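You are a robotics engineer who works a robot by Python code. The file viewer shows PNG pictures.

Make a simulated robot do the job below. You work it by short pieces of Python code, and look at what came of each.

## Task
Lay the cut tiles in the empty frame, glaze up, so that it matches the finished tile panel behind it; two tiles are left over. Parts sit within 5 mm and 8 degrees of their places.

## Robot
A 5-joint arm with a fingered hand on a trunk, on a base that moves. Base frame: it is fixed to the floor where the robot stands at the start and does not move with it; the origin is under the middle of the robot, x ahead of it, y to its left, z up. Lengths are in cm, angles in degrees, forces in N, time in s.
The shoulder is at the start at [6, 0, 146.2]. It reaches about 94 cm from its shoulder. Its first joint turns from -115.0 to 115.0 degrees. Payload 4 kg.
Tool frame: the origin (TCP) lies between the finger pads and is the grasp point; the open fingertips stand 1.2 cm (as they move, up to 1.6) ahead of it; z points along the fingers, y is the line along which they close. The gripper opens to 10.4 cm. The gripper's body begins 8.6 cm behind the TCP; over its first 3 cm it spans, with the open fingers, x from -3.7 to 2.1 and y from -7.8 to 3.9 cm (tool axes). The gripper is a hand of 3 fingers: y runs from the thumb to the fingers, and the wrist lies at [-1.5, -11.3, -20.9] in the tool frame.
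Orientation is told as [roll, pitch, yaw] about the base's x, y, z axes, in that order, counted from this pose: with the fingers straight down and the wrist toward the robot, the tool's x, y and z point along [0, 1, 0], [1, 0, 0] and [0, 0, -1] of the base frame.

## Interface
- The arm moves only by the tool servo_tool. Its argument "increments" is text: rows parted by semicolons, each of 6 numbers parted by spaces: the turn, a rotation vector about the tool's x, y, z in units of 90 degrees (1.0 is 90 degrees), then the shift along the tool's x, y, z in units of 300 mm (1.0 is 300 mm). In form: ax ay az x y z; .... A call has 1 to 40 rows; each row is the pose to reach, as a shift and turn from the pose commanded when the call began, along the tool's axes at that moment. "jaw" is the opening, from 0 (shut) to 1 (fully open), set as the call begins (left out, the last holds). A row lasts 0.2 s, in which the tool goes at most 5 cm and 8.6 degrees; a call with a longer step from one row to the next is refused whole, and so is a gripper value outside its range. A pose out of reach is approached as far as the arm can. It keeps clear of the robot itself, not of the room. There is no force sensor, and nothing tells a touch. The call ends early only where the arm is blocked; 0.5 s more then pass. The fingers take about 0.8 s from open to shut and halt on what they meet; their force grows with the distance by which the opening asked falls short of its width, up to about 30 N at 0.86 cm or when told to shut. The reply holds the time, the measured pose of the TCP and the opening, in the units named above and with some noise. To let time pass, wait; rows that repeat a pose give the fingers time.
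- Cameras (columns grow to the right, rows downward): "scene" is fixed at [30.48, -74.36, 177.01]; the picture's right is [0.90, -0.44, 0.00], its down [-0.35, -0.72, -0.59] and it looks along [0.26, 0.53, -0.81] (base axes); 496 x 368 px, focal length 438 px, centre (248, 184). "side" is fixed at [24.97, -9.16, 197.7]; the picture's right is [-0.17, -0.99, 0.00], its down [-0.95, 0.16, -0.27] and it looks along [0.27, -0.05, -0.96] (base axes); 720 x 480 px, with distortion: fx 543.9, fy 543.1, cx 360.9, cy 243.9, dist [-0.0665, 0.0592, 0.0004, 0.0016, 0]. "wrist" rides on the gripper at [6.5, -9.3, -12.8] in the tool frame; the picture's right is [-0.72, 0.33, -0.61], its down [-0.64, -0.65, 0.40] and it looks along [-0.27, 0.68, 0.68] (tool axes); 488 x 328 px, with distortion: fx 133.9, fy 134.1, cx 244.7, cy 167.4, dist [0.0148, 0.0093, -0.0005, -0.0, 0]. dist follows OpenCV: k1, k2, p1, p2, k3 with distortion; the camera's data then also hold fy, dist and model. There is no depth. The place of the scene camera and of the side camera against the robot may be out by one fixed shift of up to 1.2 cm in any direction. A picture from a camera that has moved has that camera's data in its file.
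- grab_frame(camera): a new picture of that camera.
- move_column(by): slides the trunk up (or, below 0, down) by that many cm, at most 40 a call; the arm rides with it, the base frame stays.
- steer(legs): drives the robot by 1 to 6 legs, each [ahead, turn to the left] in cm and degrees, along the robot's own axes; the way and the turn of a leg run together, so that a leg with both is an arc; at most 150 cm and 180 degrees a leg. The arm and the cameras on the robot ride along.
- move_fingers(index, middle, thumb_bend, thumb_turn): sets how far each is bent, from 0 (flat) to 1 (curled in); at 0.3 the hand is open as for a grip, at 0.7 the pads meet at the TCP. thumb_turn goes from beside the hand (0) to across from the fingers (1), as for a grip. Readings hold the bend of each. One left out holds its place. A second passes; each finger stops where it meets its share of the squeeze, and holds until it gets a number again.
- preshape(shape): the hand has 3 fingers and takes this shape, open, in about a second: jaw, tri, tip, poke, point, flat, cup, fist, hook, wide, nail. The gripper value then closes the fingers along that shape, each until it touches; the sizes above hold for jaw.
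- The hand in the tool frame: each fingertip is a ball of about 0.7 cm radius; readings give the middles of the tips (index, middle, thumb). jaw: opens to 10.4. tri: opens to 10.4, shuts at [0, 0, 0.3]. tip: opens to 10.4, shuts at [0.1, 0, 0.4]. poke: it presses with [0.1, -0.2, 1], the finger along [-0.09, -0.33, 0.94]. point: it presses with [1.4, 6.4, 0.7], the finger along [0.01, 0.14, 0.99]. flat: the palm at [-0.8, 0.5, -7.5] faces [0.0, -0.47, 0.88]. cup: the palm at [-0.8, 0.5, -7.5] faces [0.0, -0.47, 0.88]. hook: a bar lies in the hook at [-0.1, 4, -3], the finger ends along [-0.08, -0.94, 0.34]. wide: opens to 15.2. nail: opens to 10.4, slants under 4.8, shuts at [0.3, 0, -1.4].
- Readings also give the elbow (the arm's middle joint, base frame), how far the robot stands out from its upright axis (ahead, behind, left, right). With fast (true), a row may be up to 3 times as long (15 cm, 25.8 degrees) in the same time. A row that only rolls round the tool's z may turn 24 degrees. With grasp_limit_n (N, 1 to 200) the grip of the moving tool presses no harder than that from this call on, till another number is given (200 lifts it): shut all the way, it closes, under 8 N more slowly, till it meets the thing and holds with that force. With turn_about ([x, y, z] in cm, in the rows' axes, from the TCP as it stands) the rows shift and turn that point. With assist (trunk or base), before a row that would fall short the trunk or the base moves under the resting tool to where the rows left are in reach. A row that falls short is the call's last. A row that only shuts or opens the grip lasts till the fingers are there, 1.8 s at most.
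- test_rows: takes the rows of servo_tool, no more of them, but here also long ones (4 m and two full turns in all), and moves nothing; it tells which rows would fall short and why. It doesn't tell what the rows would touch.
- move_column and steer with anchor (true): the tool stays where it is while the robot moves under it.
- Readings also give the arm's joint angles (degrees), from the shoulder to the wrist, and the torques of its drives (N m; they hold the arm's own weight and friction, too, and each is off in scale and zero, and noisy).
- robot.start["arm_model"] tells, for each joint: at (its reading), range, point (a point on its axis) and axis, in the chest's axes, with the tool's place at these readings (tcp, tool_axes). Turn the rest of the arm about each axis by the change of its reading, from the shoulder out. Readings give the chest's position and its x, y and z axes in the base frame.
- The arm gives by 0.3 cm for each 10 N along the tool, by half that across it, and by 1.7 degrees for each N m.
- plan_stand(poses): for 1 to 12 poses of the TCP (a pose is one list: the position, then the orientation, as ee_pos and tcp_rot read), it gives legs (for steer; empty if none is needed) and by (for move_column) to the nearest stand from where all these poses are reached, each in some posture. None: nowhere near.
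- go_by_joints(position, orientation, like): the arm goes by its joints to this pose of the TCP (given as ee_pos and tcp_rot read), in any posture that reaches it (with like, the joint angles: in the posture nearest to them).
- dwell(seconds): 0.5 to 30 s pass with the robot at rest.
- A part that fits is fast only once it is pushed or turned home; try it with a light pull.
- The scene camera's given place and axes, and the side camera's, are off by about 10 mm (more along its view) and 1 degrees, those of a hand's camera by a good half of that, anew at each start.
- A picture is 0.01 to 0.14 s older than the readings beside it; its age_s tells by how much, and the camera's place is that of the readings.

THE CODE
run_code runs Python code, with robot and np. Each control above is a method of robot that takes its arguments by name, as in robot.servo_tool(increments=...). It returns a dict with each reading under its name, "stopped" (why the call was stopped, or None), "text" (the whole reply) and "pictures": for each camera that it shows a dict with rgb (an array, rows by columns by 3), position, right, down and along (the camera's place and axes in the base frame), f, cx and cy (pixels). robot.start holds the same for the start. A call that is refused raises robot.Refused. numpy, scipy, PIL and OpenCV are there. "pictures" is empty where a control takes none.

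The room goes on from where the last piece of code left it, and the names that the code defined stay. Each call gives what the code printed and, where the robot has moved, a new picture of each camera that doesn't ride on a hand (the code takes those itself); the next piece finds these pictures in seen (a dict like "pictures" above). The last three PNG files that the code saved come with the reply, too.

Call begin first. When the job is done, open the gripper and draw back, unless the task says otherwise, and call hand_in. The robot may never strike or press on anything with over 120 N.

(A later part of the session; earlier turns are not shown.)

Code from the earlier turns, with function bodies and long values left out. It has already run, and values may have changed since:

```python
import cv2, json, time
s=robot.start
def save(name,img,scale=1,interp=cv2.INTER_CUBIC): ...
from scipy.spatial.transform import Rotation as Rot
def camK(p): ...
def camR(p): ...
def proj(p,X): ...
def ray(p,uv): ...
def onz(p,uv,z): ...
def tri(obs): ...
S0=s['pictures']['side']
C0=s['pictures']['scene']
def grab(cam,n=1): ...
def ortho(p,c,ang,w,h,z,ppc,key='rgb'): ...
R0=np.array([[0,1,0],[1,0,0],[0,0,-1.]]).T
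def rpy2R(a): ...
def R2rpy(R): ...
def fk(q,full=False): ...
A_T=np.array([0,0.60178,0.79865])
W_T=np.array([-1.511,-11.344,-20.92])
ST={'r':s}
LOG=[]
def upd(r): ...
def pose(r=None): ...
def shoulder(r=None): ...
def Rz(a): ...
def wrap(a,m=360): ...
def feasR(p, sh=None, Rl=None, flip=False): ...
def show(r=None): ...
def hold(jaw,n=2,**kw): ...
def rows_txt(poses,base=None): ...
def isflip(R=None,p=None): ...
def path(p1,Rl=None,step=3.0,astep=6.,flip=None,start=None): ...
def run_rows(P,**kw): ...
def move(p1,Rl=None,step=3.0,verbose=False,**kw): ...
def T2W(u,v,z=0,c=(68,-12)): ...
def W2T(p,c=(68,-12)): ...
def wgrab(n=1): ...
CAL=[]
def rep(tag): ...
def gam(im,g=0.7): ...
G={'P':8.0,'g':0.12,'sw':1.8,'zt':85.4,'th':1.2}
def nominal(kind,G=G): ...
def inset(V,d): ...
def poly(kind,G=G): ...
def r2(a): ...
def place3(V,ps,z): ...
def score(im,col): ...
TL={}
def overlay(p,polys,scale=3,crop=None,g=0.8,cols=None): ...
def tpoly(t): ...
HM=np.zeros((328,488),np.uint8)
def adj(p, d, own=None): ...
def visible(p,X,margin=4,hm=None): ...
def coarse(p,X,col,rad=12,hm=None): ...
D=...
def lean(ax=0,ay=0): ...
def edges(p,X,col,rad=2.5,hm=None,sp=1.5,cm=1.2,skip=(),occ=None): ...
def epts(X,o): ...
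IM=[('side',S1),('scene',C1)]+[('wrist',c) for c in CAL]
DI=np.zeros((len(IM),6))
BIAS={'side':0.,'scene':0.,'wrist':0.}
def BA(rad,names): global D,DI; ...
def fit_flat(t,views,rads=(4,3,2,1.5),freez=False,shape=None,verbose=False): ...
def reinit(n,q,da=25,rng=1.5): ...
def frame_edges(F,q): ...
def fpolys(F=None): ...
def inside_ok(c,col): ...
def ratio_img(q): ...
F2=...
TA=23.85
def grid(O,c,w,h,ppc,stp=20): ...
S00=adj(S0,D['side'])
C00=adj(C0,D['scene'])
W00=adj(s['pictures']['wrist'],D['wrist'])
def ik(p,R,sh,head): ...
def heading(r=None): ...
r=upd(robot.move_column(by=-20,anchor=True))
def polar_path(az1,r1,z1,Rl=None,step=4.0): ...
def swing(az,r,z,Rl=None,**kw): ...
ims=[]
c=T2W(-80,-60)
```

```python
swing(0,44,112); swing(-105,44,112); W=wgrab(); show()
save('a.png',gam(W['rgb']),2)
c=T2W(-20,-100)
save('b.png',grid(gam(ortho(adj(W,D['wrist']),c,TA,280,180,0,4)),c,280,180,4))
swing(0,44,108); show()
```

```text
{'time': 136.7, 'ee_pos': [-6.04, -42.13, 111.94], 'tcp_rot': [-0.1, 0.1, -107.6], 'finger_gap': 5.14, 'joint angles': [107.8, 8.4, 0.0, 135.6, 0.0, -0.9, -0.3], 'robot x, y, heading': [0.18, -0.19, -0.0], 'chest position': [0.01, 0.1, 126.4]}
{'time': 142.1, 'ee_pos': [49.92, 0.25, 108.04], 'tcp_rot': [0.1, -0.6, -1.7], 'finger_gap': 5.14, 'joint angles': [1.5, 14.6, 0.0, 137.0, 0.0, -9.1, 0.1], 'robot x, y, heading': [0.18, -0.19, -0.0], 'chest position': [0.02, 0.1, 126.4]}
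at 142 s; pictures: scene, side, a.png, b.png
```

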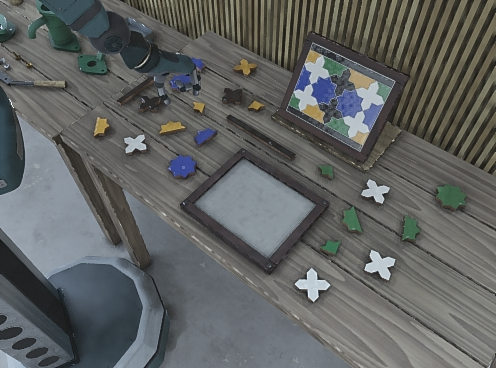

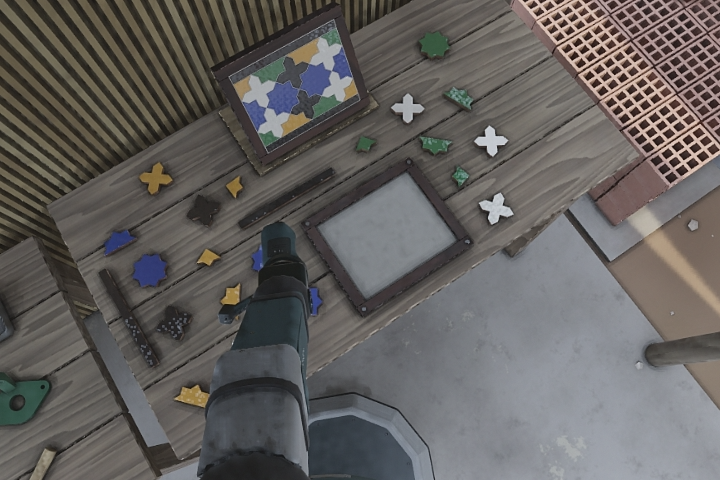

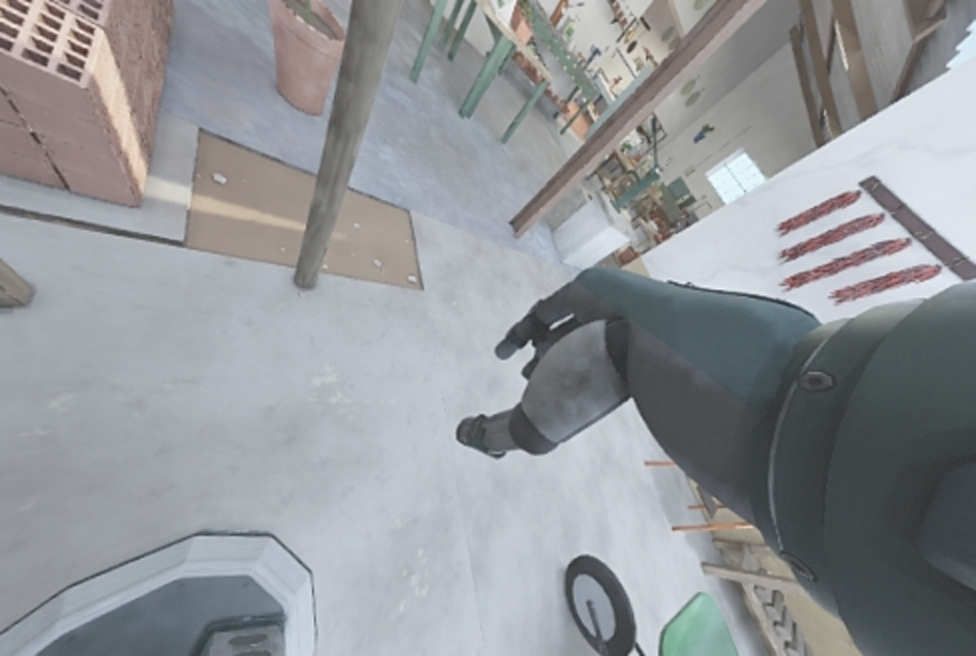

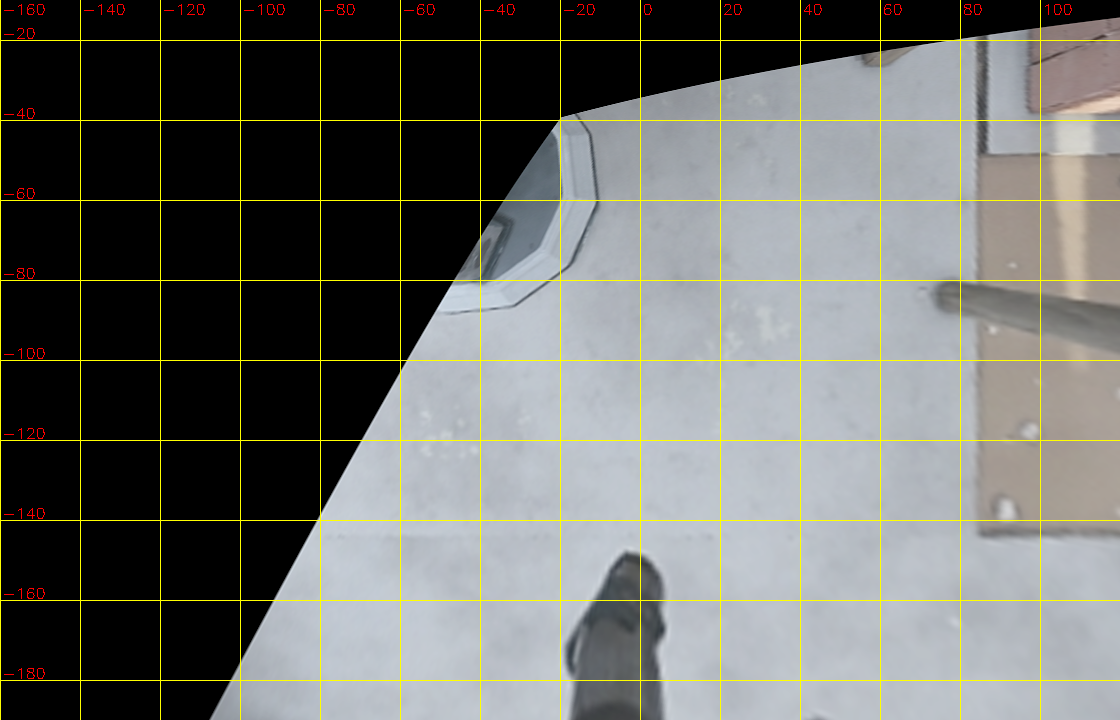

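```python
def base(r=None):
    r=r or ST['r']; return np.array(r['chest position'][:2],float),heading(r)
OBS=[((-51.5,-23.5),3.6),((-69.5,-23.5),4),((58,-23.5),3.6),((77,-84),4.5)]
def base_ok(uv):
    return all(np.hypot(*(np.array(uv)-c))>33.5+r for c,r in OBS) and -100<uv[1]<=-56 and -110<uv[0]<46
def drive_to(xy,hd,tol=0.8):
    b,h=base(); d=np.array(xy)-b; L=np.hypot(*d); legs=[]
    for f in np.linspace(0.1,1,20):
        uv=W2T(b+f*d); assert all(np.hypot(*(uv-c))>32.8+r for c,r in OBS),('path',uv)
    if L>tol:
        a=np.degrees(np.arctan2(d[1],d[0])); opts=[]
        for sg,aa in ((1,a),(-1,a+180)):
            rel=wrap(aa-TA); h0=wrap(h-TA); h1=wrap(hd-TA)
            opts.append((abs(rel-h0)+abs(h1-rel)+(200 if abs(rel)>125 else 0),sg,rel-h0,h1-rel))
        _,sg,t1,t2=min(opts)
        if abs(t1)>0.2: r=upd(robot.steer(legs=[[0,float(t1)]]))
        b,h=base(); d=np.array(xy)-b; fw=np.array([np.cos(np.radians(h)),np.sin(np.radians(h))])
        r=upd(robot.steer(legs=[[float(d@fw),0]]))
    b,h=base(); t2=wrap(hd-TA)-wrap(h-TA)
    if abs(t2)>0.3: r=upd(robot.steer(legs=[[0,float(t2)]]))
    b,h=base(); print('base',W2T(b).round(1),round(wrap(h-TA),1),'err',(b-np.array(xy)).round(2),round(wrap(h-hd),2))
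t=time.time()
r=upd(robot.steer(legs=[[-5,0]])); print(r['text']); print(W2T(base()[0]))
drive_to(T2W(3,-64)[:2],TA); show(); print(time.time()-t)
```

```text
time: 143.3
ee_pos: [44.98, 0.39, 108.21]
tcp_rot: [0.1, -0.7, -1.7]
finger_gap: 5.14
shape: tip
bend: [0.5, 0.93, 0.51, 1.0]
fingertips: [[-0.03, 3.35, 0.43], [-0.92, -0.44, -4.69], [-0.08, -3.35, 0.3]]
joint angles: [1.5, 14.6, 0.0, 137.0, 0.0, -9.1, 0.1]
joint torques: [0.52, -11.05, -0.47, -5.11, -0.04, -0.68, 0.08]
elbow: [13.3, -0.26, 158.34]
trunk travel left (down, up): [-77.7, 21.3]
robot x, y, heading: [-4.97, -0.04, 0.1]
stands out: [55.3, 28.6, 32.6, 32.6]
chest position: [-5.0, 0.0, 126.35]
chest axes: [[1.0, -0.0001, 0.001], [0.0001, 1.0, -0.0001], [-0.001, 0.0001, 1.0]]
[-40.49236839 -61.91419952]
base [  2.3 -65.7] -1.2 err [-1.84 -0.02] -1.25
{'time': 154.0, 'ee_pos': [54.86, -21.12, 108.1], 'tcp_rot': [0.1, -0.6, 20.9], 'finger_gap': 5.14, 'joint angles': [1.6, 14.6, 0.0, 137.1, 0.0, -9.2, 0.1], 'robot x, y, heading': [8.83, -40.47, 22.6], 'chest position': [8.84, -40.64, 126.42]}
8.37570309638977
at 154 s; pictures: scene, side
```

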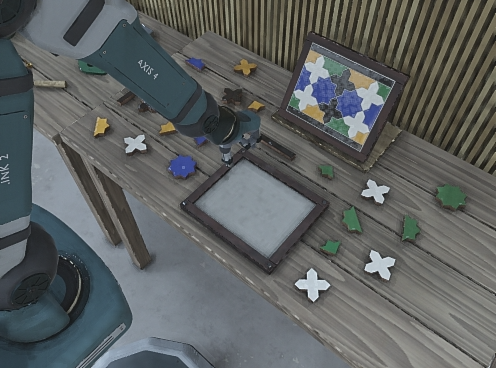

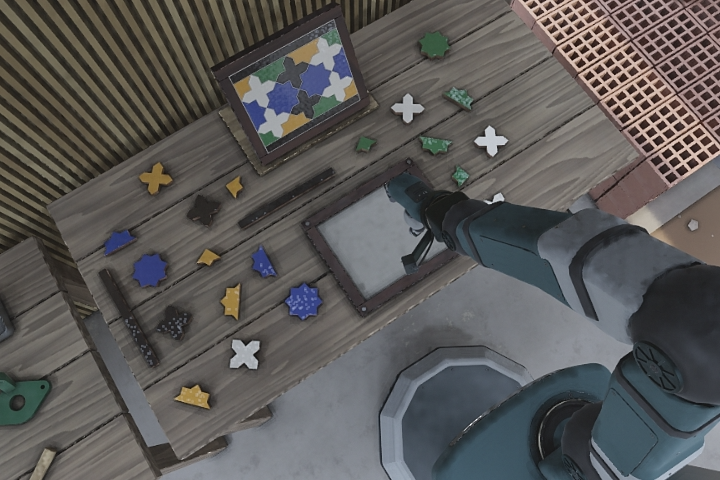

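```python
FC=F2[:3].copy()
def F2W(u,v,z=0): 
    return np.r_[FC[:2]+r2(FC[2])@np.array([u,v]),z]
def W2F(p): return (np.array(p)[...,:2]-FC[:2])@r2(FC[2])
CL=[]
for (u,v) in [(-12.05,9.85),(-12.05,0),(-12.05,-9.85),(0,-9.85),(12.05,-9.85),(12.05,0),(12.05,9.85),(0,9.85),(0,0)]:
    c=F2W(u,v,0); p=c.copy()
    for _ in range(3):
        R=feasR(p); p=c-R@np.array([6.4,-9.6,0]); p[2]=89.5
    move(p); CL.append(wgrab(2))
move(F2W(0,0,100))
NI0=len(IM); IM+= [('wrist',c) for c in CL]; DI=np.vstack([DI,np.zeros((len(CL),6))])
for rad in (3,2,1.5): BA(rad,list(TL))
print(DI[NI0:].round(2))
QI=[adj(p,D[c]+DI[i]) for i,(c,p) in enumerate(IM)]
ims=[]
for k,(u,v) in zip((0,6,2,4),[(-12.05,9.85),(12.05,9.85),(-12.05,-9.85),(12.05,-9.85)]):
    O=gam(ortho(QI[NI0+k],F2W(u,v),FC[2]+90,8,8,85.6,90),.55)
    cv2.line(O,(360,0),(360,100),(255,0,0),1);cv2.line(O,(360,620),(360,720),(255,0,0),1);cv2.line(O,(0,360),(100,360),(255,0,0),1);cv2.line(O,(620,360),(720,360),(255,0,0),1); cv2.circle(O,(360,360),2,(255,0,0),-1)
    ims.append(O)
save('a.png',np.vstack([np.hstack(ims[:2]),np.hstack(ims[2:])]))
```

```text
12196 mad 0.114 {'side': array([-0.45,  0.1 ,  0.8 ,  0.22,  0.14, -0.11]), 'scene': array([ 0.23,  0.15,  0.87,  0.01, -0.34,  0.5 ]), 'wrist': array([-0.27,  0.21, -0.95,  0.17,  0.18,  0.03])} {'P': np.float64(8.003), 'g': np.float64(0.126), 'sw': np.float64(1.83), 'zt': np.float64(85.438), 'th': 1.2} [0.14 0.15 0.21] [0.032 0.027 0.044 0.023 0.02  0.023 0.05  0.006 0.003 0.004]
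12216 mad 0.114 {'side': array([-0.46,  0.08,  0.8 ,  0.21,  0.15, -0.12]), 'scene': array([ 0.24,  0.16,  0.88,  0.02, -0.35,  0.5 ]), 'wrist': array([-0.27,  0.22, -0.95,  0.17,  0.18,  0.02])} {'P': np.float64(8.001), 'g': np.float64(0.124), 'sw': np.float64(1.831), 'zt': np.float64(85.439), 'th': 1.2} [0.14 0.14 0.21] [0.032 0.027 0.044 0.024 0.021 0.023 0.05  0.006 0.004 0.004]
12163 mad 0.112 {'side': array([-0.47,  0.04,  0.8 ,  0.19,  0.15, -0.13]), 'scene': array([ 0.23,  0.16,  0.89,  0.02, -0.35,  0.49]), 'wrist': array([-0.28,  0.22, -0.95,  0.17,  0.18,  0.02])} {'P': np.float64(8.001), 'g': np.float64(0.123), 'sw': np.float64(1.829), 'zt': np.float64(85.438), 'th': 1.2} [0.14 0.14 0.2 ] [0.032 0.027 0.044 0.024 0.021 0.023 0.051 0.006 0.004 0.004]
[[ 0.01  0.07  0.07 -0.03  0.   -0.02]
 [ 0.07  0.   -0.02  0.02  0.01 -0.05]
 [ 0.08  0.14  0.01  0.09  0.06  0.03]
 [-0.03 -0.13  0.01  0.09 -0.04  0.11]
 [ 0.02  0.    0.   -0.03  0.02  0.02]
 [-0.07  0.08  0.01 -0.03 -0.03 -0.02]
 [-0.05 -0.11  0.05  0.06  0.01  0.04]
 [ 0.09  0.04 -0.03 -0.08  0.09 -0.03]
 [ 0.03  0.08 -0.05 -0.15  0.03  0.04]]
at 171 s; pictures: scene, side, a.png
```

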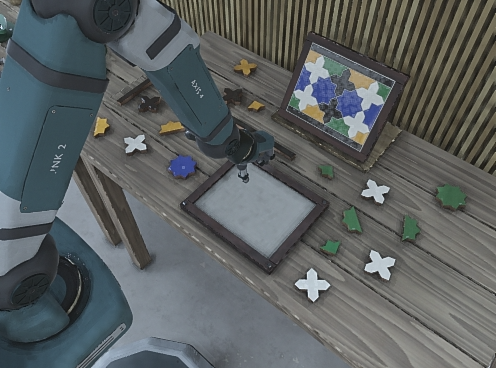

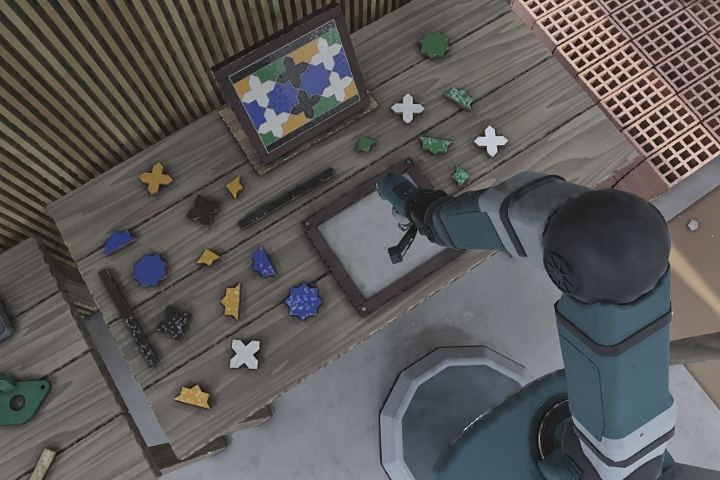

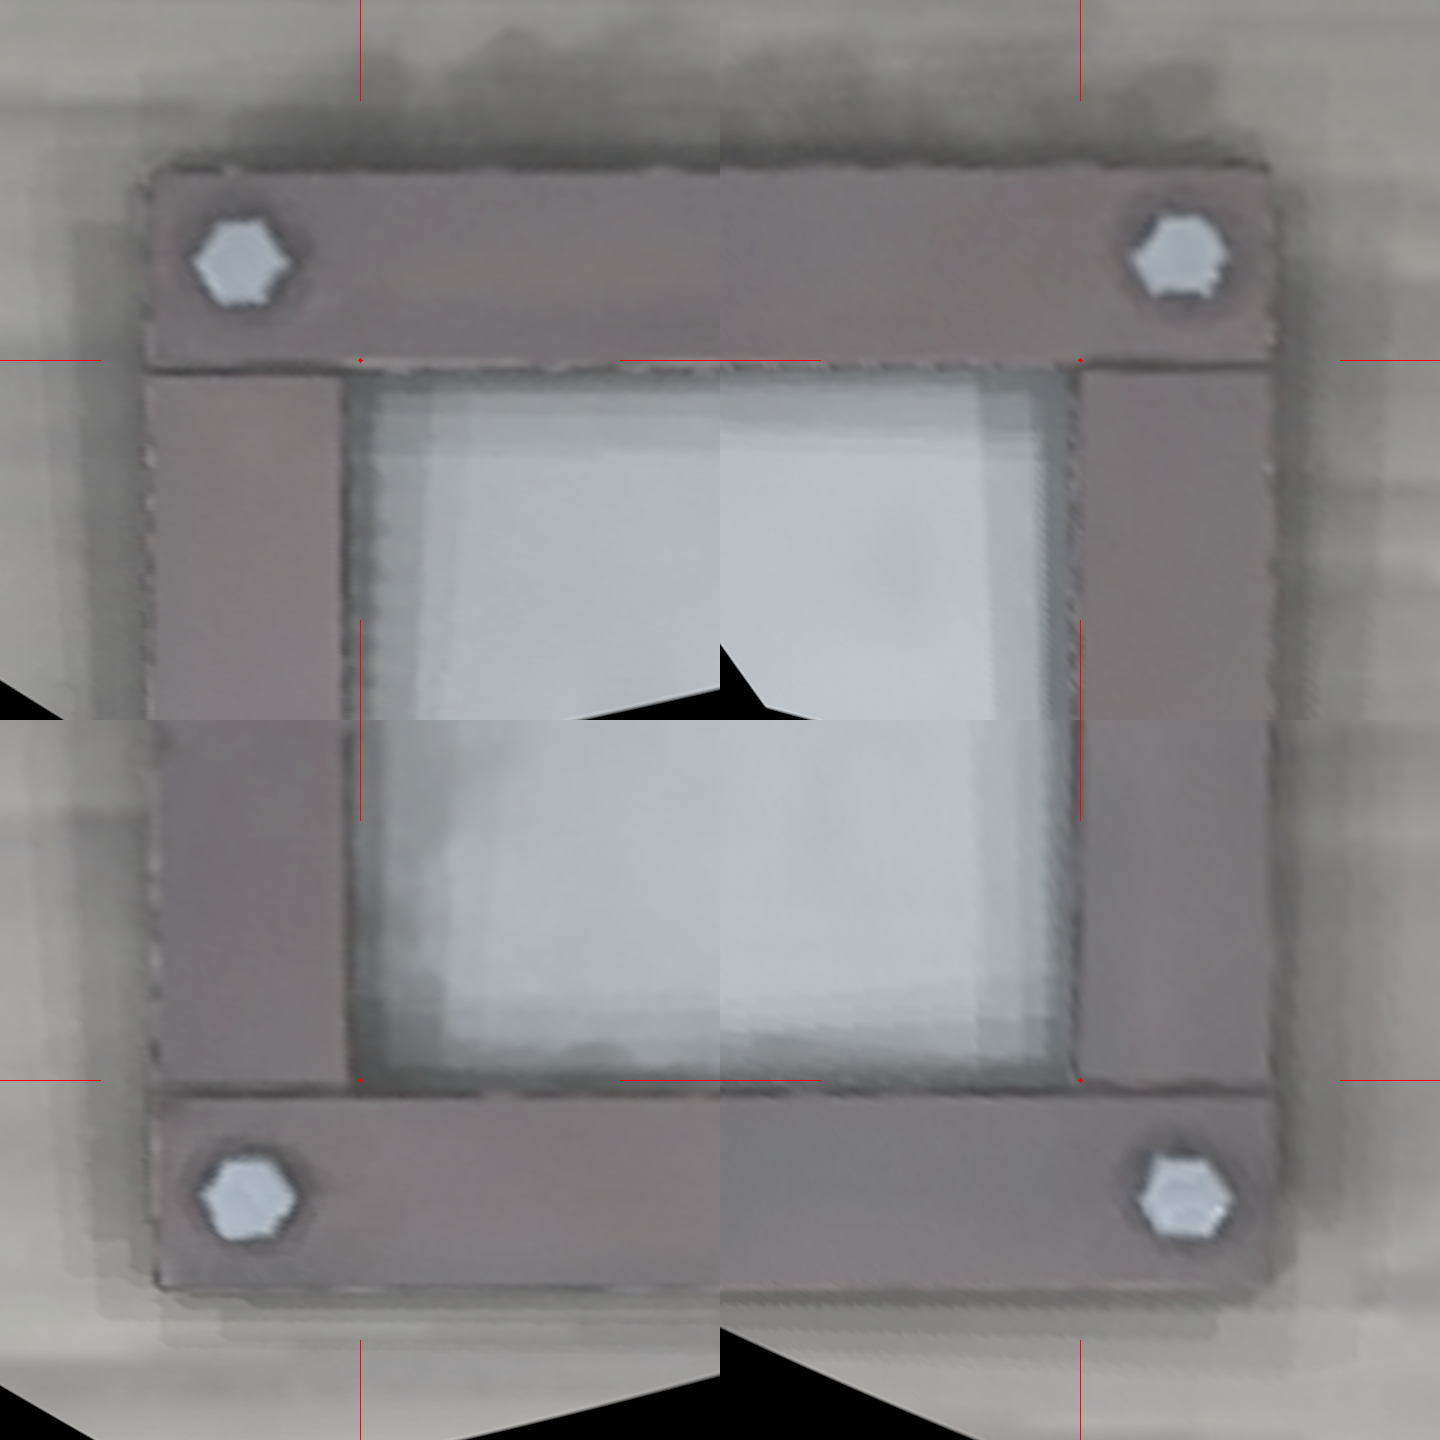

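```python
FC=np.r_[F2W(-0.069,-0.092)[:2],FC[2]+0.11]; print(FC)
def rel(d,n=3,rv=(0,0,0),**kw):
    # world shift d (cm), world turn rv (deg), from the commanded pose
    p,R=pose(); e=R.T@np.array(d,float)/30; a=R.T@np.array(rv,float)/90
    rows=[' '.join('%.6f'%v for v in np.r_[a,e]*min(1,(i+1)/max(1,n-1))) for i in range(n)]
    return upd(robot.servo_tool(increments=';'.join(rows),**kw))
hold(0.4); move(F2W(0,0,89)); move(F2W(0,0,87.0),step=1)
for i in range(11):
    r=rel((0,0,-0.1)); print(i,r['ee_pos'],r['joint torques'],r['fingertips'][0],r['fingertips'][2],r['stopped'])
    if i>2 and abs(r['joint torques'][1]-LOG[-4]['joint torques'][1])>4: break
rel((0,0,2))
```

```text
[ 58.24702718 -20.13773472 -66.08926376]
0 [58.48, -20.21, 86.84] [0.47, -17.09, -0.59, -2.16, -0.02, -0.55, 0.03] [0.0, 2.8, 0.42] [-0.01, -2.88, 0.32] None
1 [58.47, -20.21, 86.85] [0.82, -16.95, -0.67, -2.34, -0.09, -0.59, 0.09] [0.0, 2.8, 0.42] [-0.01, -2.88, 0.32] None
2 [58.31, -20.24, 86.81] [0.4, -17.0, -0.62, -2.18, -0.02, -0.68, 0.08] [0.0, 2.8, 0.42] [-0.01, -2.88, 0.32] None
3 [58.32, -20.34, 86.63] [0.74, -16.97, -0.65, -2.5, -0.08, -0.63, 0.07] [0.0, 2.8, 0.42] [-0.01, -2.88, 0.32] None
4 [58.47, -20.34, 86.55] [0.71, -16.87, -0.47, -2.19, -0.06, -0.49, 0.05] [0.0, 2.8, 0.42] [-0.01, -2.88, 0.32] None
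5 [58.46, -20.36, 86.43] [0.23, -16.64, -0.85, -1.92, -0.03, -0.47, 0.1] [0.04, 2.7, 0.39] [-0.01, -2.88, 0.32] None
6 [58.42, -20.31, 86.49] [0.08, -15.38, -0.65, -1.66, -0.03, -0.24, 0.08] [-0.08, 2.77, 0.44] [-0.01, -2.88, 0.32] None
7 [58.43, -20.31, 86.48] [0.31, -15.75, -0.34, -1.96, -0.04, -0.16, 0.09] [-0.08, 2.77, 0.44] [-0.01, -2.88, 0.32] None
8 [58.47, -20.32, 86.33] [0.77, -15.15, -0.68, -1.32, -0.05, -0.17, 0.02] [0.0, 2.58, 0.3] [-0.03, -2.64, 0.27] None
9 [58.37, -20.2, 86.38] [0.36, -13.96, -0.63, -0.85, -0.04, 0.13, 0.06] [-0.14, 3.09, 0.39] [-0.07, -3.04, 0.23] None
10 [58.5, -20.33, 86.39] [-0.63, -11.11, -0.76, -0.19, -0.03, 0.83, 0.0] [-0.04, 2.93, 0.44] [-0.04, -3.09, 0.28] None
at 185 s; pictures: scene, side
```

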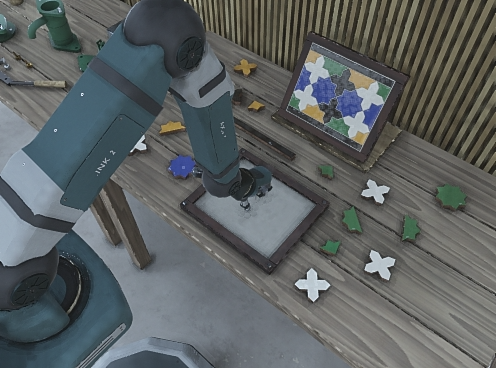

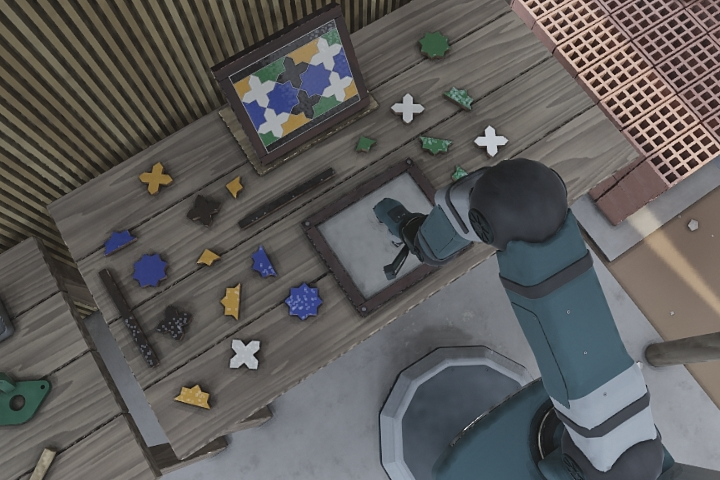

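```python
def fz(r=None,ref=None):
    # upward force estimate from torque changes (N)
    r=r or ST['r']; dt=np.array(r['joint torques'])-ref; p=np.array(r['ee_pos']); sh=shoulder(r)
    L=np.array([np.hypot(*(p-sh)[:2]),np.hypot(*(p-np.array(r['elbow']))[:2]),11.3])/100; w=1/np.array([.25,.15,.06])**2
    return (w*L*dt[[1,3,5]]).sum()/(w*L*L).sum()
def tq(k=1): return np.mean([l['joint torques'] for l in LOG[-k:]],0)
def probe(maxd=1.5,thr=2.5,stp=0.1,verbose=False):
    rel((0,0,-stp)); rel((0,0,-stp)); ref=tq(2); out=[]
    for i in range(int(maxd/stp)):
        r=rel((0,0,-stp)); f=fz(r,ref); out.append((r['ee_pos'][2],round(f,1)))
        if f>thr: break
    print(out); return out
for nm,P_,z0 in [('table',T2W(-14,-5),86.3),('rim',F2W(-13.25,0),88.0),('star',np.r_[TL['stB']['ps'][:2],0],87.4),('bed',F2W(8,-4),87.2)]:
    move(pose()[0]*[1,1,0]+[0,0,90]); hold(0.15)
    move(np.r_[P_[:2],90]); move(np.r_[P_[:2],z0],step=1); print(nm); probe(); rel((0,0,2))
move(F2W(-10,0,95))
```

```text
move err [-0.22  0.11  0.41] [ 0.41 -0.19 -0.16]
table
[(85.96, np.float64(-0.4)), (85.71, np.float64(0.5)), (85.69, np.float64(0.3)), (85.63, np.float64(-0.3)), (85.51, np.float64(0.0)), (85.36, np.float64(-0.2)), (85.43, np.float64(-0.1)), (85.27, np.float64(-0.4)), (85.24, np.float64(3.8))]
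rim
[(87.67, np.float64(-0.7)), (87.5, np.float64(-0.3)), (87.35, np.float64(-0.4)), (87.26, np.float64(-0.2)), (87.17, np.float64(-0.1)), (87.26, np.float64(0.3)), (87.23, np.float64(5.4))]
star
[(86.71, np.float64(0.5)), (86.7, np.float64(2.2)), (86.69, np.float64(5.7))]
move err [ 0.12  0.05 -0.55] [ 0.01  0.51 -0.07]
bed
[(87.48, np.float64(-0.3)), (87.2, np.float64(-0.3)), (87.12, np.float64(-0.3)), (87.06, np.float64(-0.1)), (87.05, np.float64(0.5)), (86.91, np.float64(0.4)), (86.89, np.float64(-0.1)), (86.81, np.float64(-0.2)), (86.68, np.float64(0.6)), (86.49, np.float64(-0.0)), (86.44, np.float64(1.0)), (86.47, np.float64(2.6))]
at 239 s; pictures: scene, side
```

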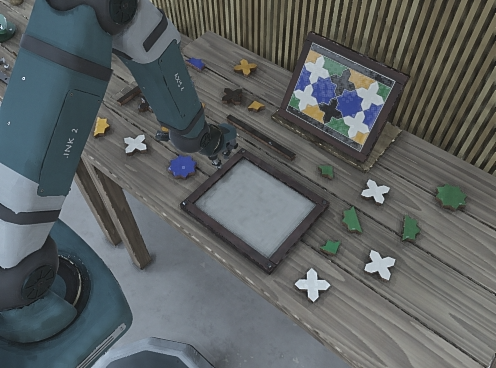

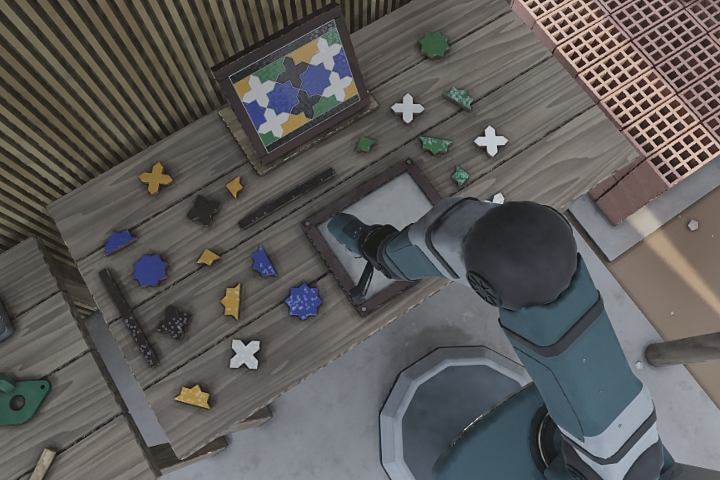

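```python
G['th']=1.4; ZB=G['zt']+1.19   # top of a laid tile, camera heights
# camera on the tool (mean of all views)
WS=[p for c,p in IM if c=='wrist']
CT=np.mean([w['tR'].T@(adj(w,D['wrist'])['position']-w['tp']) for w in WS],0)
CR=Rot.from_matrix([camR(adj(w,D['wrist']))@w['tR'] for w in WS]).mean().as_matrix()
print(CT,CR.round(4))
def tool_of(q):
    R=camR(q).T@CR; return q['position']-R@CT,R
def handmask(W):
    m=cv2.dilate(HM,np.ones((3,3))); ft=np.array(W['rd']['fingertips']); q=dict(W); q['position']=CT; q['right'],q['down'],q['along']=CR
    def ball(c,r):
        uv=proj(q,c); d=np.linalg.norm(c-CT); cv2.circle(m,(int(round(uv[0])),int(round(uv[1]))),int(np.ceil(r/d*140+1)),1,-1)
    for k,root in ((0,np.array([0.9,4.2,-7.5])),(1,np.array([-1.0,4.2,-7.5])),(2,np.array([0.3,-4.6,-6.0]))):
        if k==1 and ft[1][2]<-3: ball(ft[1],1.0); continue
        a=ft[k]; mid=a+np.array([0,(0.5 if k<2 else -0.9),-2.6])
        for f in np.linspace(0,1,6): ball(a+(mid-a)*f,0.72+0.25*f)
        for f in np.linspace(0,1,8): ball(mid+(root-mid)*f,0.97+0.3*f)
    return m
def locate(W,refs=None,rads=(3,1.5,1.2),maxd=45,hm=None):
    q0=adj(W,D['wrist']); hm=handmask(W) if hm is None else hm; x=np.zeros(6)
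    refs=[n for n in (refs or TL) if TL[n].get('state','rest')=='rest' and np.linalg.norm(TL[n]['ps'][:2]-q0['position'][:2])<maxd]
    for rad in rads:
        q=adj(q0,x); Pt=[];UV=[];NN=[]
        for n in refs:
            X=tpoly(TL[n]); o=edges(q,X,TL[n]['col'],rad,hm,sp=2)
            if o and len(o['E'])>4: Pt.append(epts(X,o));UV.append(o['uv']);NN.append(o['N'])
        if not Pt: return q0,0,9
        Pt,UV,NN=map(np.concatenate,(Pt,UV,NN))
        def f(y): return ((proj(adj(q0,y),Pt)-UV)*NN).sum(1)+BIAS['wrist']
        for it in range(3):
            r=f(x); J=np.stack([(f(x+1e-4*np.eye(6)[k])-r)/1e-4 for k in range(6)],1); w=1/(1+(r/(0.2*rad))**2)/0.5**2; pr=1/np.array([.08]*3+[.07]*3)**2
            x=x-np.linalg.solve(J.T@(J*w[:,None])+np.diag(pr),J.T@(w*r)+pr*x)
    q=adj(q0,x); q['dx']=x; return q,len(r),np.median(abs(r))
hold(0.4); move(T2W(-17,-10,90))
W=wgrab(); q,n,e=locate(W); p0,Rr=tool_of(q); print(n,e,q['dx'].round(2))
im=W['rgb'].copy(); im[handmask(W)>0,0]=160; save('a.png',im[100:280,170:350],5)
for d in [(.05,0,0)]*4+[(-.05,0,0)]*6+[(0,.05,0)]*4+[(0,-.05,0)]*6+[(0,0,.1)]*4+[(0,0,-.1)]*4:
    rel(Rr@np.array(d),rv=(0,0,np.degrees(d[0]/52))); W=wgrab(); q,n,e=locate(W); p,R=tool_of(q); print(d,(Rr.T@(p-p0)).round(3),(Rr.T@(pose()[0]-p0)).round(2),n,e.round(2))
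```

```text
[  6.85282594 -10.1256558  -13.12484103] [[-0.7189  0.3238 -0.6151]
 [-0.6412 -0.6506  0.4068]
 [-0.2685  0.6869  0.6753]]
483 0.09332907252599498 [-0.1   0.08 -0.08 -0.01 -0.01 -0.08]
(0.05, 0, 0) [ 0.059  0.112 -0.031] [0.11 0.18 0.1 ] 489 0.09
(0.05, 0, 0) [ 0.173  0.071 -0.117] [ 0.27  0.19 -0.12] 469 0.09
(0.05, 0, 0) [ 0.144  0.001 -0.207] [ 0.05  0.06 -0.09] 471 0.1
(0.05, 0, 0) [ 0.137 -0.02  -0.099] [ 0.1   0.09 -0.23] 476 0.09
(-0.05, 0, 0) [ 0.142 -0.003 -0.107] [ 0.11  0.1  -0.24] 471 0.09
(-0.05, 0, 0) [0.048 0.049 0.032] [0.09 0.05 0.03] 487 0.09
(-0.05, 0, 0) [ 0.057  0.072 -0.067] [0.   0.21 0.08] 485 0.09
(-0.05, 0, 0) [-0.025  0.1   -0.055] [-0.07  0.04 -0.15] 495 0.1
(-0.05, 0, 0) [-0.105  0.142 -0.044] [-0.12  0.25  0.1 ] 490 0.09
(-0.05, 0, 0) [-0.128  0.058 -0.117] [-0.2   0.03 -0.02] 483 0.09
(0, 0.05, 0) [-0.09   0.155 -0.105] [-0.09  0.22 -0.15] 492 0.09
(0, 0.05, 0) [-0.096  0.105 -0.079] [-0.1   0.17 -0.12] 487 0.09
(0, 0.05, 0) [-0.05   0.224 -0.075] [-0.11  0.25 -0.02] 499 0.1
(0, 0.05, 0) [-0.121  0.269 -0.09 ] [-0.08  0.31 -0.12] 505 0.09
(0, -0.05, 0) [-0.146  0.172 -0.085] [-0.07  0.19 -0.04] 495 0.1
(0, -0.05, 0) [-0.132  0.186 -0.172] [-0.21  0.12 -0.2 ] 502 0.09
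(0, -0.05, 0) [-0.132  0.188 -0.172] [-0.2   0.13 -0.2 ] 501 0.09
(0, -0.05, 0) [-0.164  0.045 -0.145] [-0.15  0.05 -0.15] 491 0.09
(0, -0.05, 0) [-0.184 -0.039 -0.148] [-0.21 -0.03 -0.14] 482 0.09
(0, -0.05, 0) [-0.182 -0.036 -0.145] [-0.21 -0.03 -0.13] 485 0.09
(0, 0, 0.1) [-0.142  0.076 -0.018] [-0.19  0.06 -0.01] 485 0.09
(0, 0, 0.1) [-0.154 -0.025  0.099] [-0.17  0.06  0.03] 491 0.1
(0, 0, 0.1) [-0.15  -0.001  0.189] [-0.13  0.02  0.1 ] 482 0.1
(0, 0, 0.1) [-0.138  0.002  0.203] [-0.12  0.02  0.11] 480 0.1
(0, 0, -0.1) [-0.137 -0.     0.206] [-0.12  0.02  0.11] 483 0.1
(0, 0, -0.1) [-0.224 -0.022  0.053] [-0.25 -0.    0.01] 486 0.11
(0, 0, -0.1) [-0.102 -0.032 -0.033] [-0.12  0.12  0.03] 484 0.09
(0, 0, -0.1) [-0.095 -0.026 -0.111] [-0.05 -0.03 -0.09] 483 0.1
at 262 s; pictures: scene, side, a.png
```

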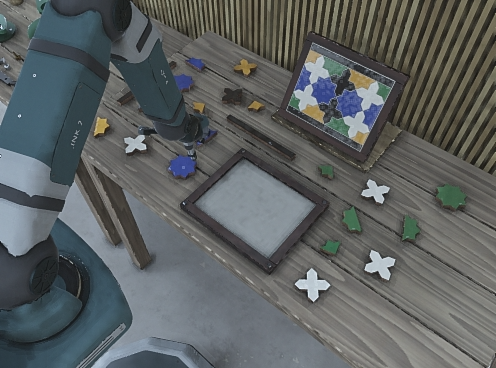

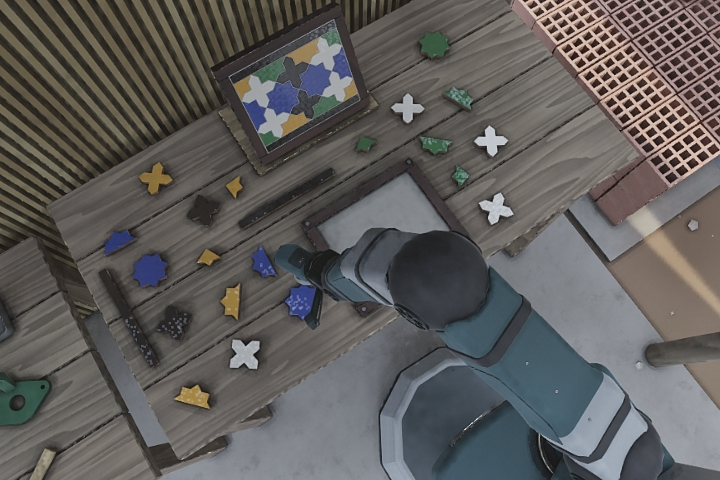

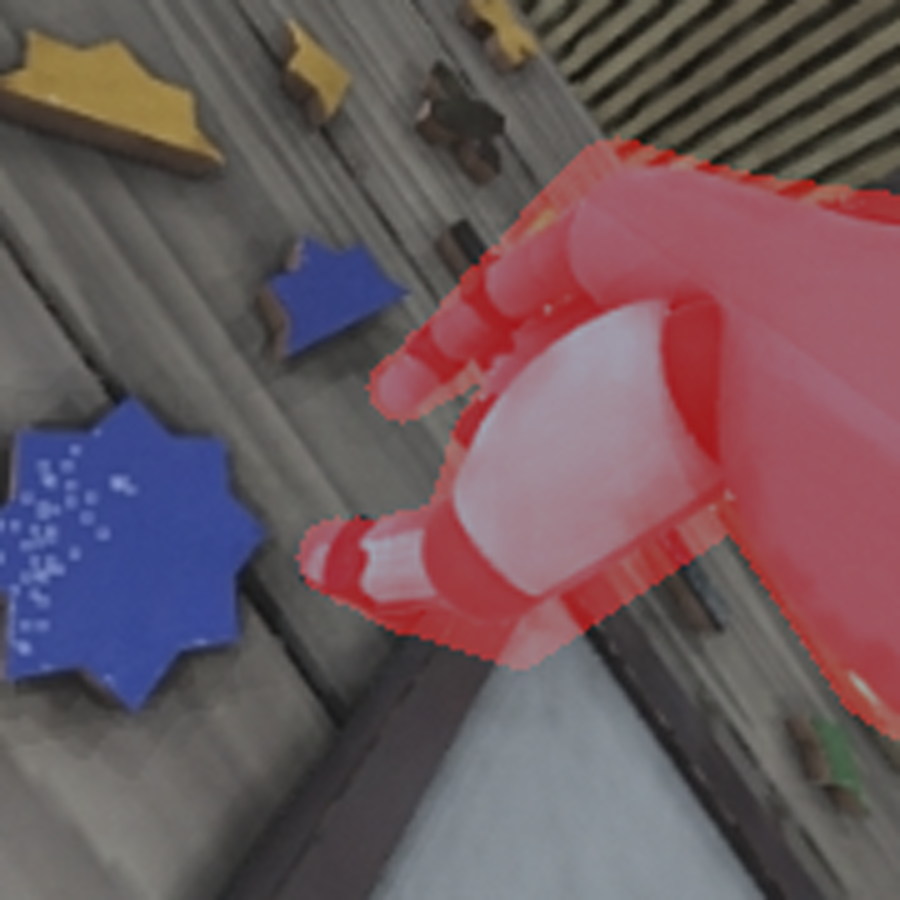

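```python
ZTOP=86.70; ZBEDT=86.47; ZRIM=87.25; ZLAID=ZBEDT+1.41   # TCP heights at which the tips touch
def feas_lean(p,Rs,sh=None):
    sh=shoulder() if sh is None else sh
    ax=Rs[:,1].copy(); ax[2]=0; ax/=np.linalg.norm(ax)
    def g(ph):
        R=Rot.from_rotvec(ax*np.radians(ph)).as_matrix()@Rs; w=(np.array(p)+R@W_T-sh)[:2]; a=(R@A_T)[:2]
        return np.arctan2(w[0]*a[1]-w[1]*a[0],w@a),R
    ph=0.
    for i in range(8):
        e,R=g(ph); ph-=e/((g(ph+.01)[0]-e)/.01)
    return g(ph)[1],ph
def carry(z=100,r=44):
    p,R=pose()
    if p[2]<93: move(np.r_[p[:2],94],Rl=R,step=1.5)
    swing(heading(),r,z,Rl=CARRY.get('Rl'))
CARRY={}
def stand_for(p,R,rmin=45,vmax=-60):
    w=(np.array(p)+R@W_T)[:2]; a=(R@A_T)[:2]; a/=np.linalg.norm(a); az=np.degrees(np.arctan2(a[1],a[0]))
    L=rmin-11.3+6
    while not(W2T(w-a*L)[1]<=vmax and all(np.hypot(*(W2T(w-a*L)-c))>32+r for c,r in OBS[:3])) and L<120: L+=0.25
    return w-a*L,az,L-6+11.3
def goto_stand(p,R,tol=1.0,rmin=45,vmax=-60,force=False):
    b1,az,rad=stand_for(p,R,rmin,vmax); uv=W2T(b1)
    assert rad<78.2 and -115<uv[0] and np.hypot(*(uv-OBS[3][0]))>38.5 and uv[0]<52,('stand',uv,rad)
    n=np.array([-np.sin(np.radians(az)),np.cos(np.radians(az))])
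    Rr,ph=feas_lean(p,R); rr=np.hypot(*(np.array(p)-shoulder())[:2])
    if abs(ph)<tol and 41<rr<78 and not force: print('stay',round(ph,2),round(rr,1)); return
    carry()
    b,h=base()
    if abs((b1-b)@n)>2.5 or not 42<np.hypot(*(np.array(p)[:2]-b))-6<78:
        d=b1-b
        for f in np.linspace(0.15,1,20): assert all(np.hypot(*(W2T(b+f*d)-c))>30.5+r for c,r in OBS),('path',W2T(b+f*d))
        a=np.degrees(np.arctan2(d[1],d[0])); opts=[]
        for aa in (a,a+180):
            rl=wrap(aa-TA); h0=wrap(h-TA); h1=wrap(az-TA)
            pen=(300 if abs(rl)>115 else 0)+(300 if (rl<-60 and max(uv[0],W2T(b)[0])>22) else 0)
            opts.append((abs(rl-h0)+abs(h1-rl)+pen,rl-h0))
        t1=min(opts)[1]
        for k in range(2):
            if abs(t1)>0.7: upd(robot.steer(legs=[[0,float(t1)]]))
            b,h=base(); d=b1-b; t1=wrap(np.degrees(np.arctan2(d[1],d[0]))-h,180)
            if abs(np.radians(t1))*np.hypot(*d)<0.8: break
        for k in range(3):
            b,h=base(); fw=np.array([np.cos(np.radians(h)),np.sin(np.radians(h))]); d=b1-b
            L=d@fw if (k==0 or abs(fw@n)<0.45) else (d@n)/(fw@n)
            if k and (abs(d@n)<0.5 or abs(L)>8): break
            r=upd(robot.steer(legs=[[float(np.clip(L,-150,150)),0]]))
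            if r['stopped']: raise RuntimeError('base stopped')
    for k in range(3):
        b,h=base(); e=(b1-b)@n; hd=az+np.degrees(np.arcsin(np.clip(e/6,-.55,.55))); t2=wrap(hd-TA)-wrap(h-TA)
        if abs(t2)<2.5: break
        upd(robot.steer(legs=[[0,float(t2)]]))
    Rr,ph=feas_lean(p,R); print('stand',W2T(base()[0]).round(1),'head',round(wrap(heading()-TA),1),'lean',round(ph,2),'reach',round(np.hypot(*(np.array(p)-shoulder())[:2]),1))
def goto(p,R,step=3.0):
    # to the pose with the closing line kept, leaning as needed
    Rf,ph=feas_lean(p,R); return move(p,Rl=Rf,step=step)
def look(n=1):
    W=wgrab(n); hm=handmask(W)
    if HELD.get('name'): hm=hm|heldmask()
    q,m,e=locate(W,hm=hm); q['hm']=handmask(W); q['nfit']=(m,round(float(e),2)); return q
HELD={}
TOOLCAM=dict(CAL[0]); TOOLCAM['position']=CT; TOOLCAM['right'],TOOLCAM['down'],TOOLCAM['along']=CR
def heldX(H=None,dz=0):
    H=H or HELD; V=poly(TL[H['name']]['kind']); return np.c_[V,np.full(len(V),dz)]@H['R'].T+H['t']
def heldmask():
    m=np.zeros((328,488),np.uint8); A=heldX(); B=heldX(dz=-1.4)
    def dens(X): return np.concatenate([np.linspace(X[k],X[(k+1)%len(X)],5)[:-1] for k in range(len(X))])
    a=np.round(proj(TOOLCAM,dens(A))).astype(np.int32); b=np.round(proj(TOOLCAM,dens(B))).astype(np.int32)
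    cv2.fillPoly(m,[a],1); cv2.fillPoly(m,[b],1)
    for k in range(len(a)): cv2.fillPoly(m,[np.array([a[k],a[(k+1)%len(a)],b[(k+1)%len(a)],b[k]])],1)
    return cv2.dilate(m,np.ones((7,7)))
def grip_pose(ps,g,zt,depth):
    # g: (x,y,angle of the closing line thumb->fingers in the tile frame, width, shape, lean)
    c=np.array(ps[:2])+r2(ps[2])@np.array(g['c']); R=Rz(ps[2]+g['a'])@lean(0,g.get('lean',0))@Rot.from_rotvec([-np.degrees(0.11/(g['w']+1.4)),0,0],degrees=True).as_matrix()
    ball=np.r_[c,zt-1.1+0.7-0.7-depth+0.7*0]  # middle between the two ball centres, TCP heights
    ball[2]=zt-1.1-depth
    return ball-R@np.array([0,0,0.35]),R
def gripviz(ims,name='a.png',sc=4,crop=(150,120,330,280)):
    save(name,np.hstack([overlay(q,X,sc,crop,0.7) for q,X in ims]))
g=dict(c=(0,0),a=90,w=1.7,shape='tri')
p,R=grip_pose(TL['s1']['ps'],g,ZTOP,0.35); print(p,R2rpy(R))
upd(robot.preshape(shape='tri')); hold(0.32)
goto_stand(p,R); goto(p+[0,0,8],R); goto(p+[0,0,3],R,step=1.5)
q=look(); print(q['nfit'],q['dx'].round(2),tool_of(q)[0]-p); print(fit_flat(TL['s1'],[(q,q['hm'])]),TL['s1']['ps'])
save('a.png',overlay(q,[tpoly(t) for t in TL.values()],3))
```

```text
[ 6.99678036e+01 -3.03364692e-02  8.55997797e+01] [-1.59027734e-15 -2.03307605e+00  2.33630617e+01]
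stand [ -9.1 -60.5] head -1.7 lean 0.17 reach 61.2
(480, 0.1) [-0.07 -0.02 -0.05  0.02 -0.07 -0.06] [ 0.03801229 -0.1276878   3.03171315]
(array([ 6.99594160e+01, -2.52020189e-02, -6.67194335e+01,  8.54376880e+01]), 141, np.float64(0.15488559497298238)) [ 6.99792023e+01 -2.54125313e-02 -6.66369383e+01]
at 280 s; pictures: scene, side, a.png
```

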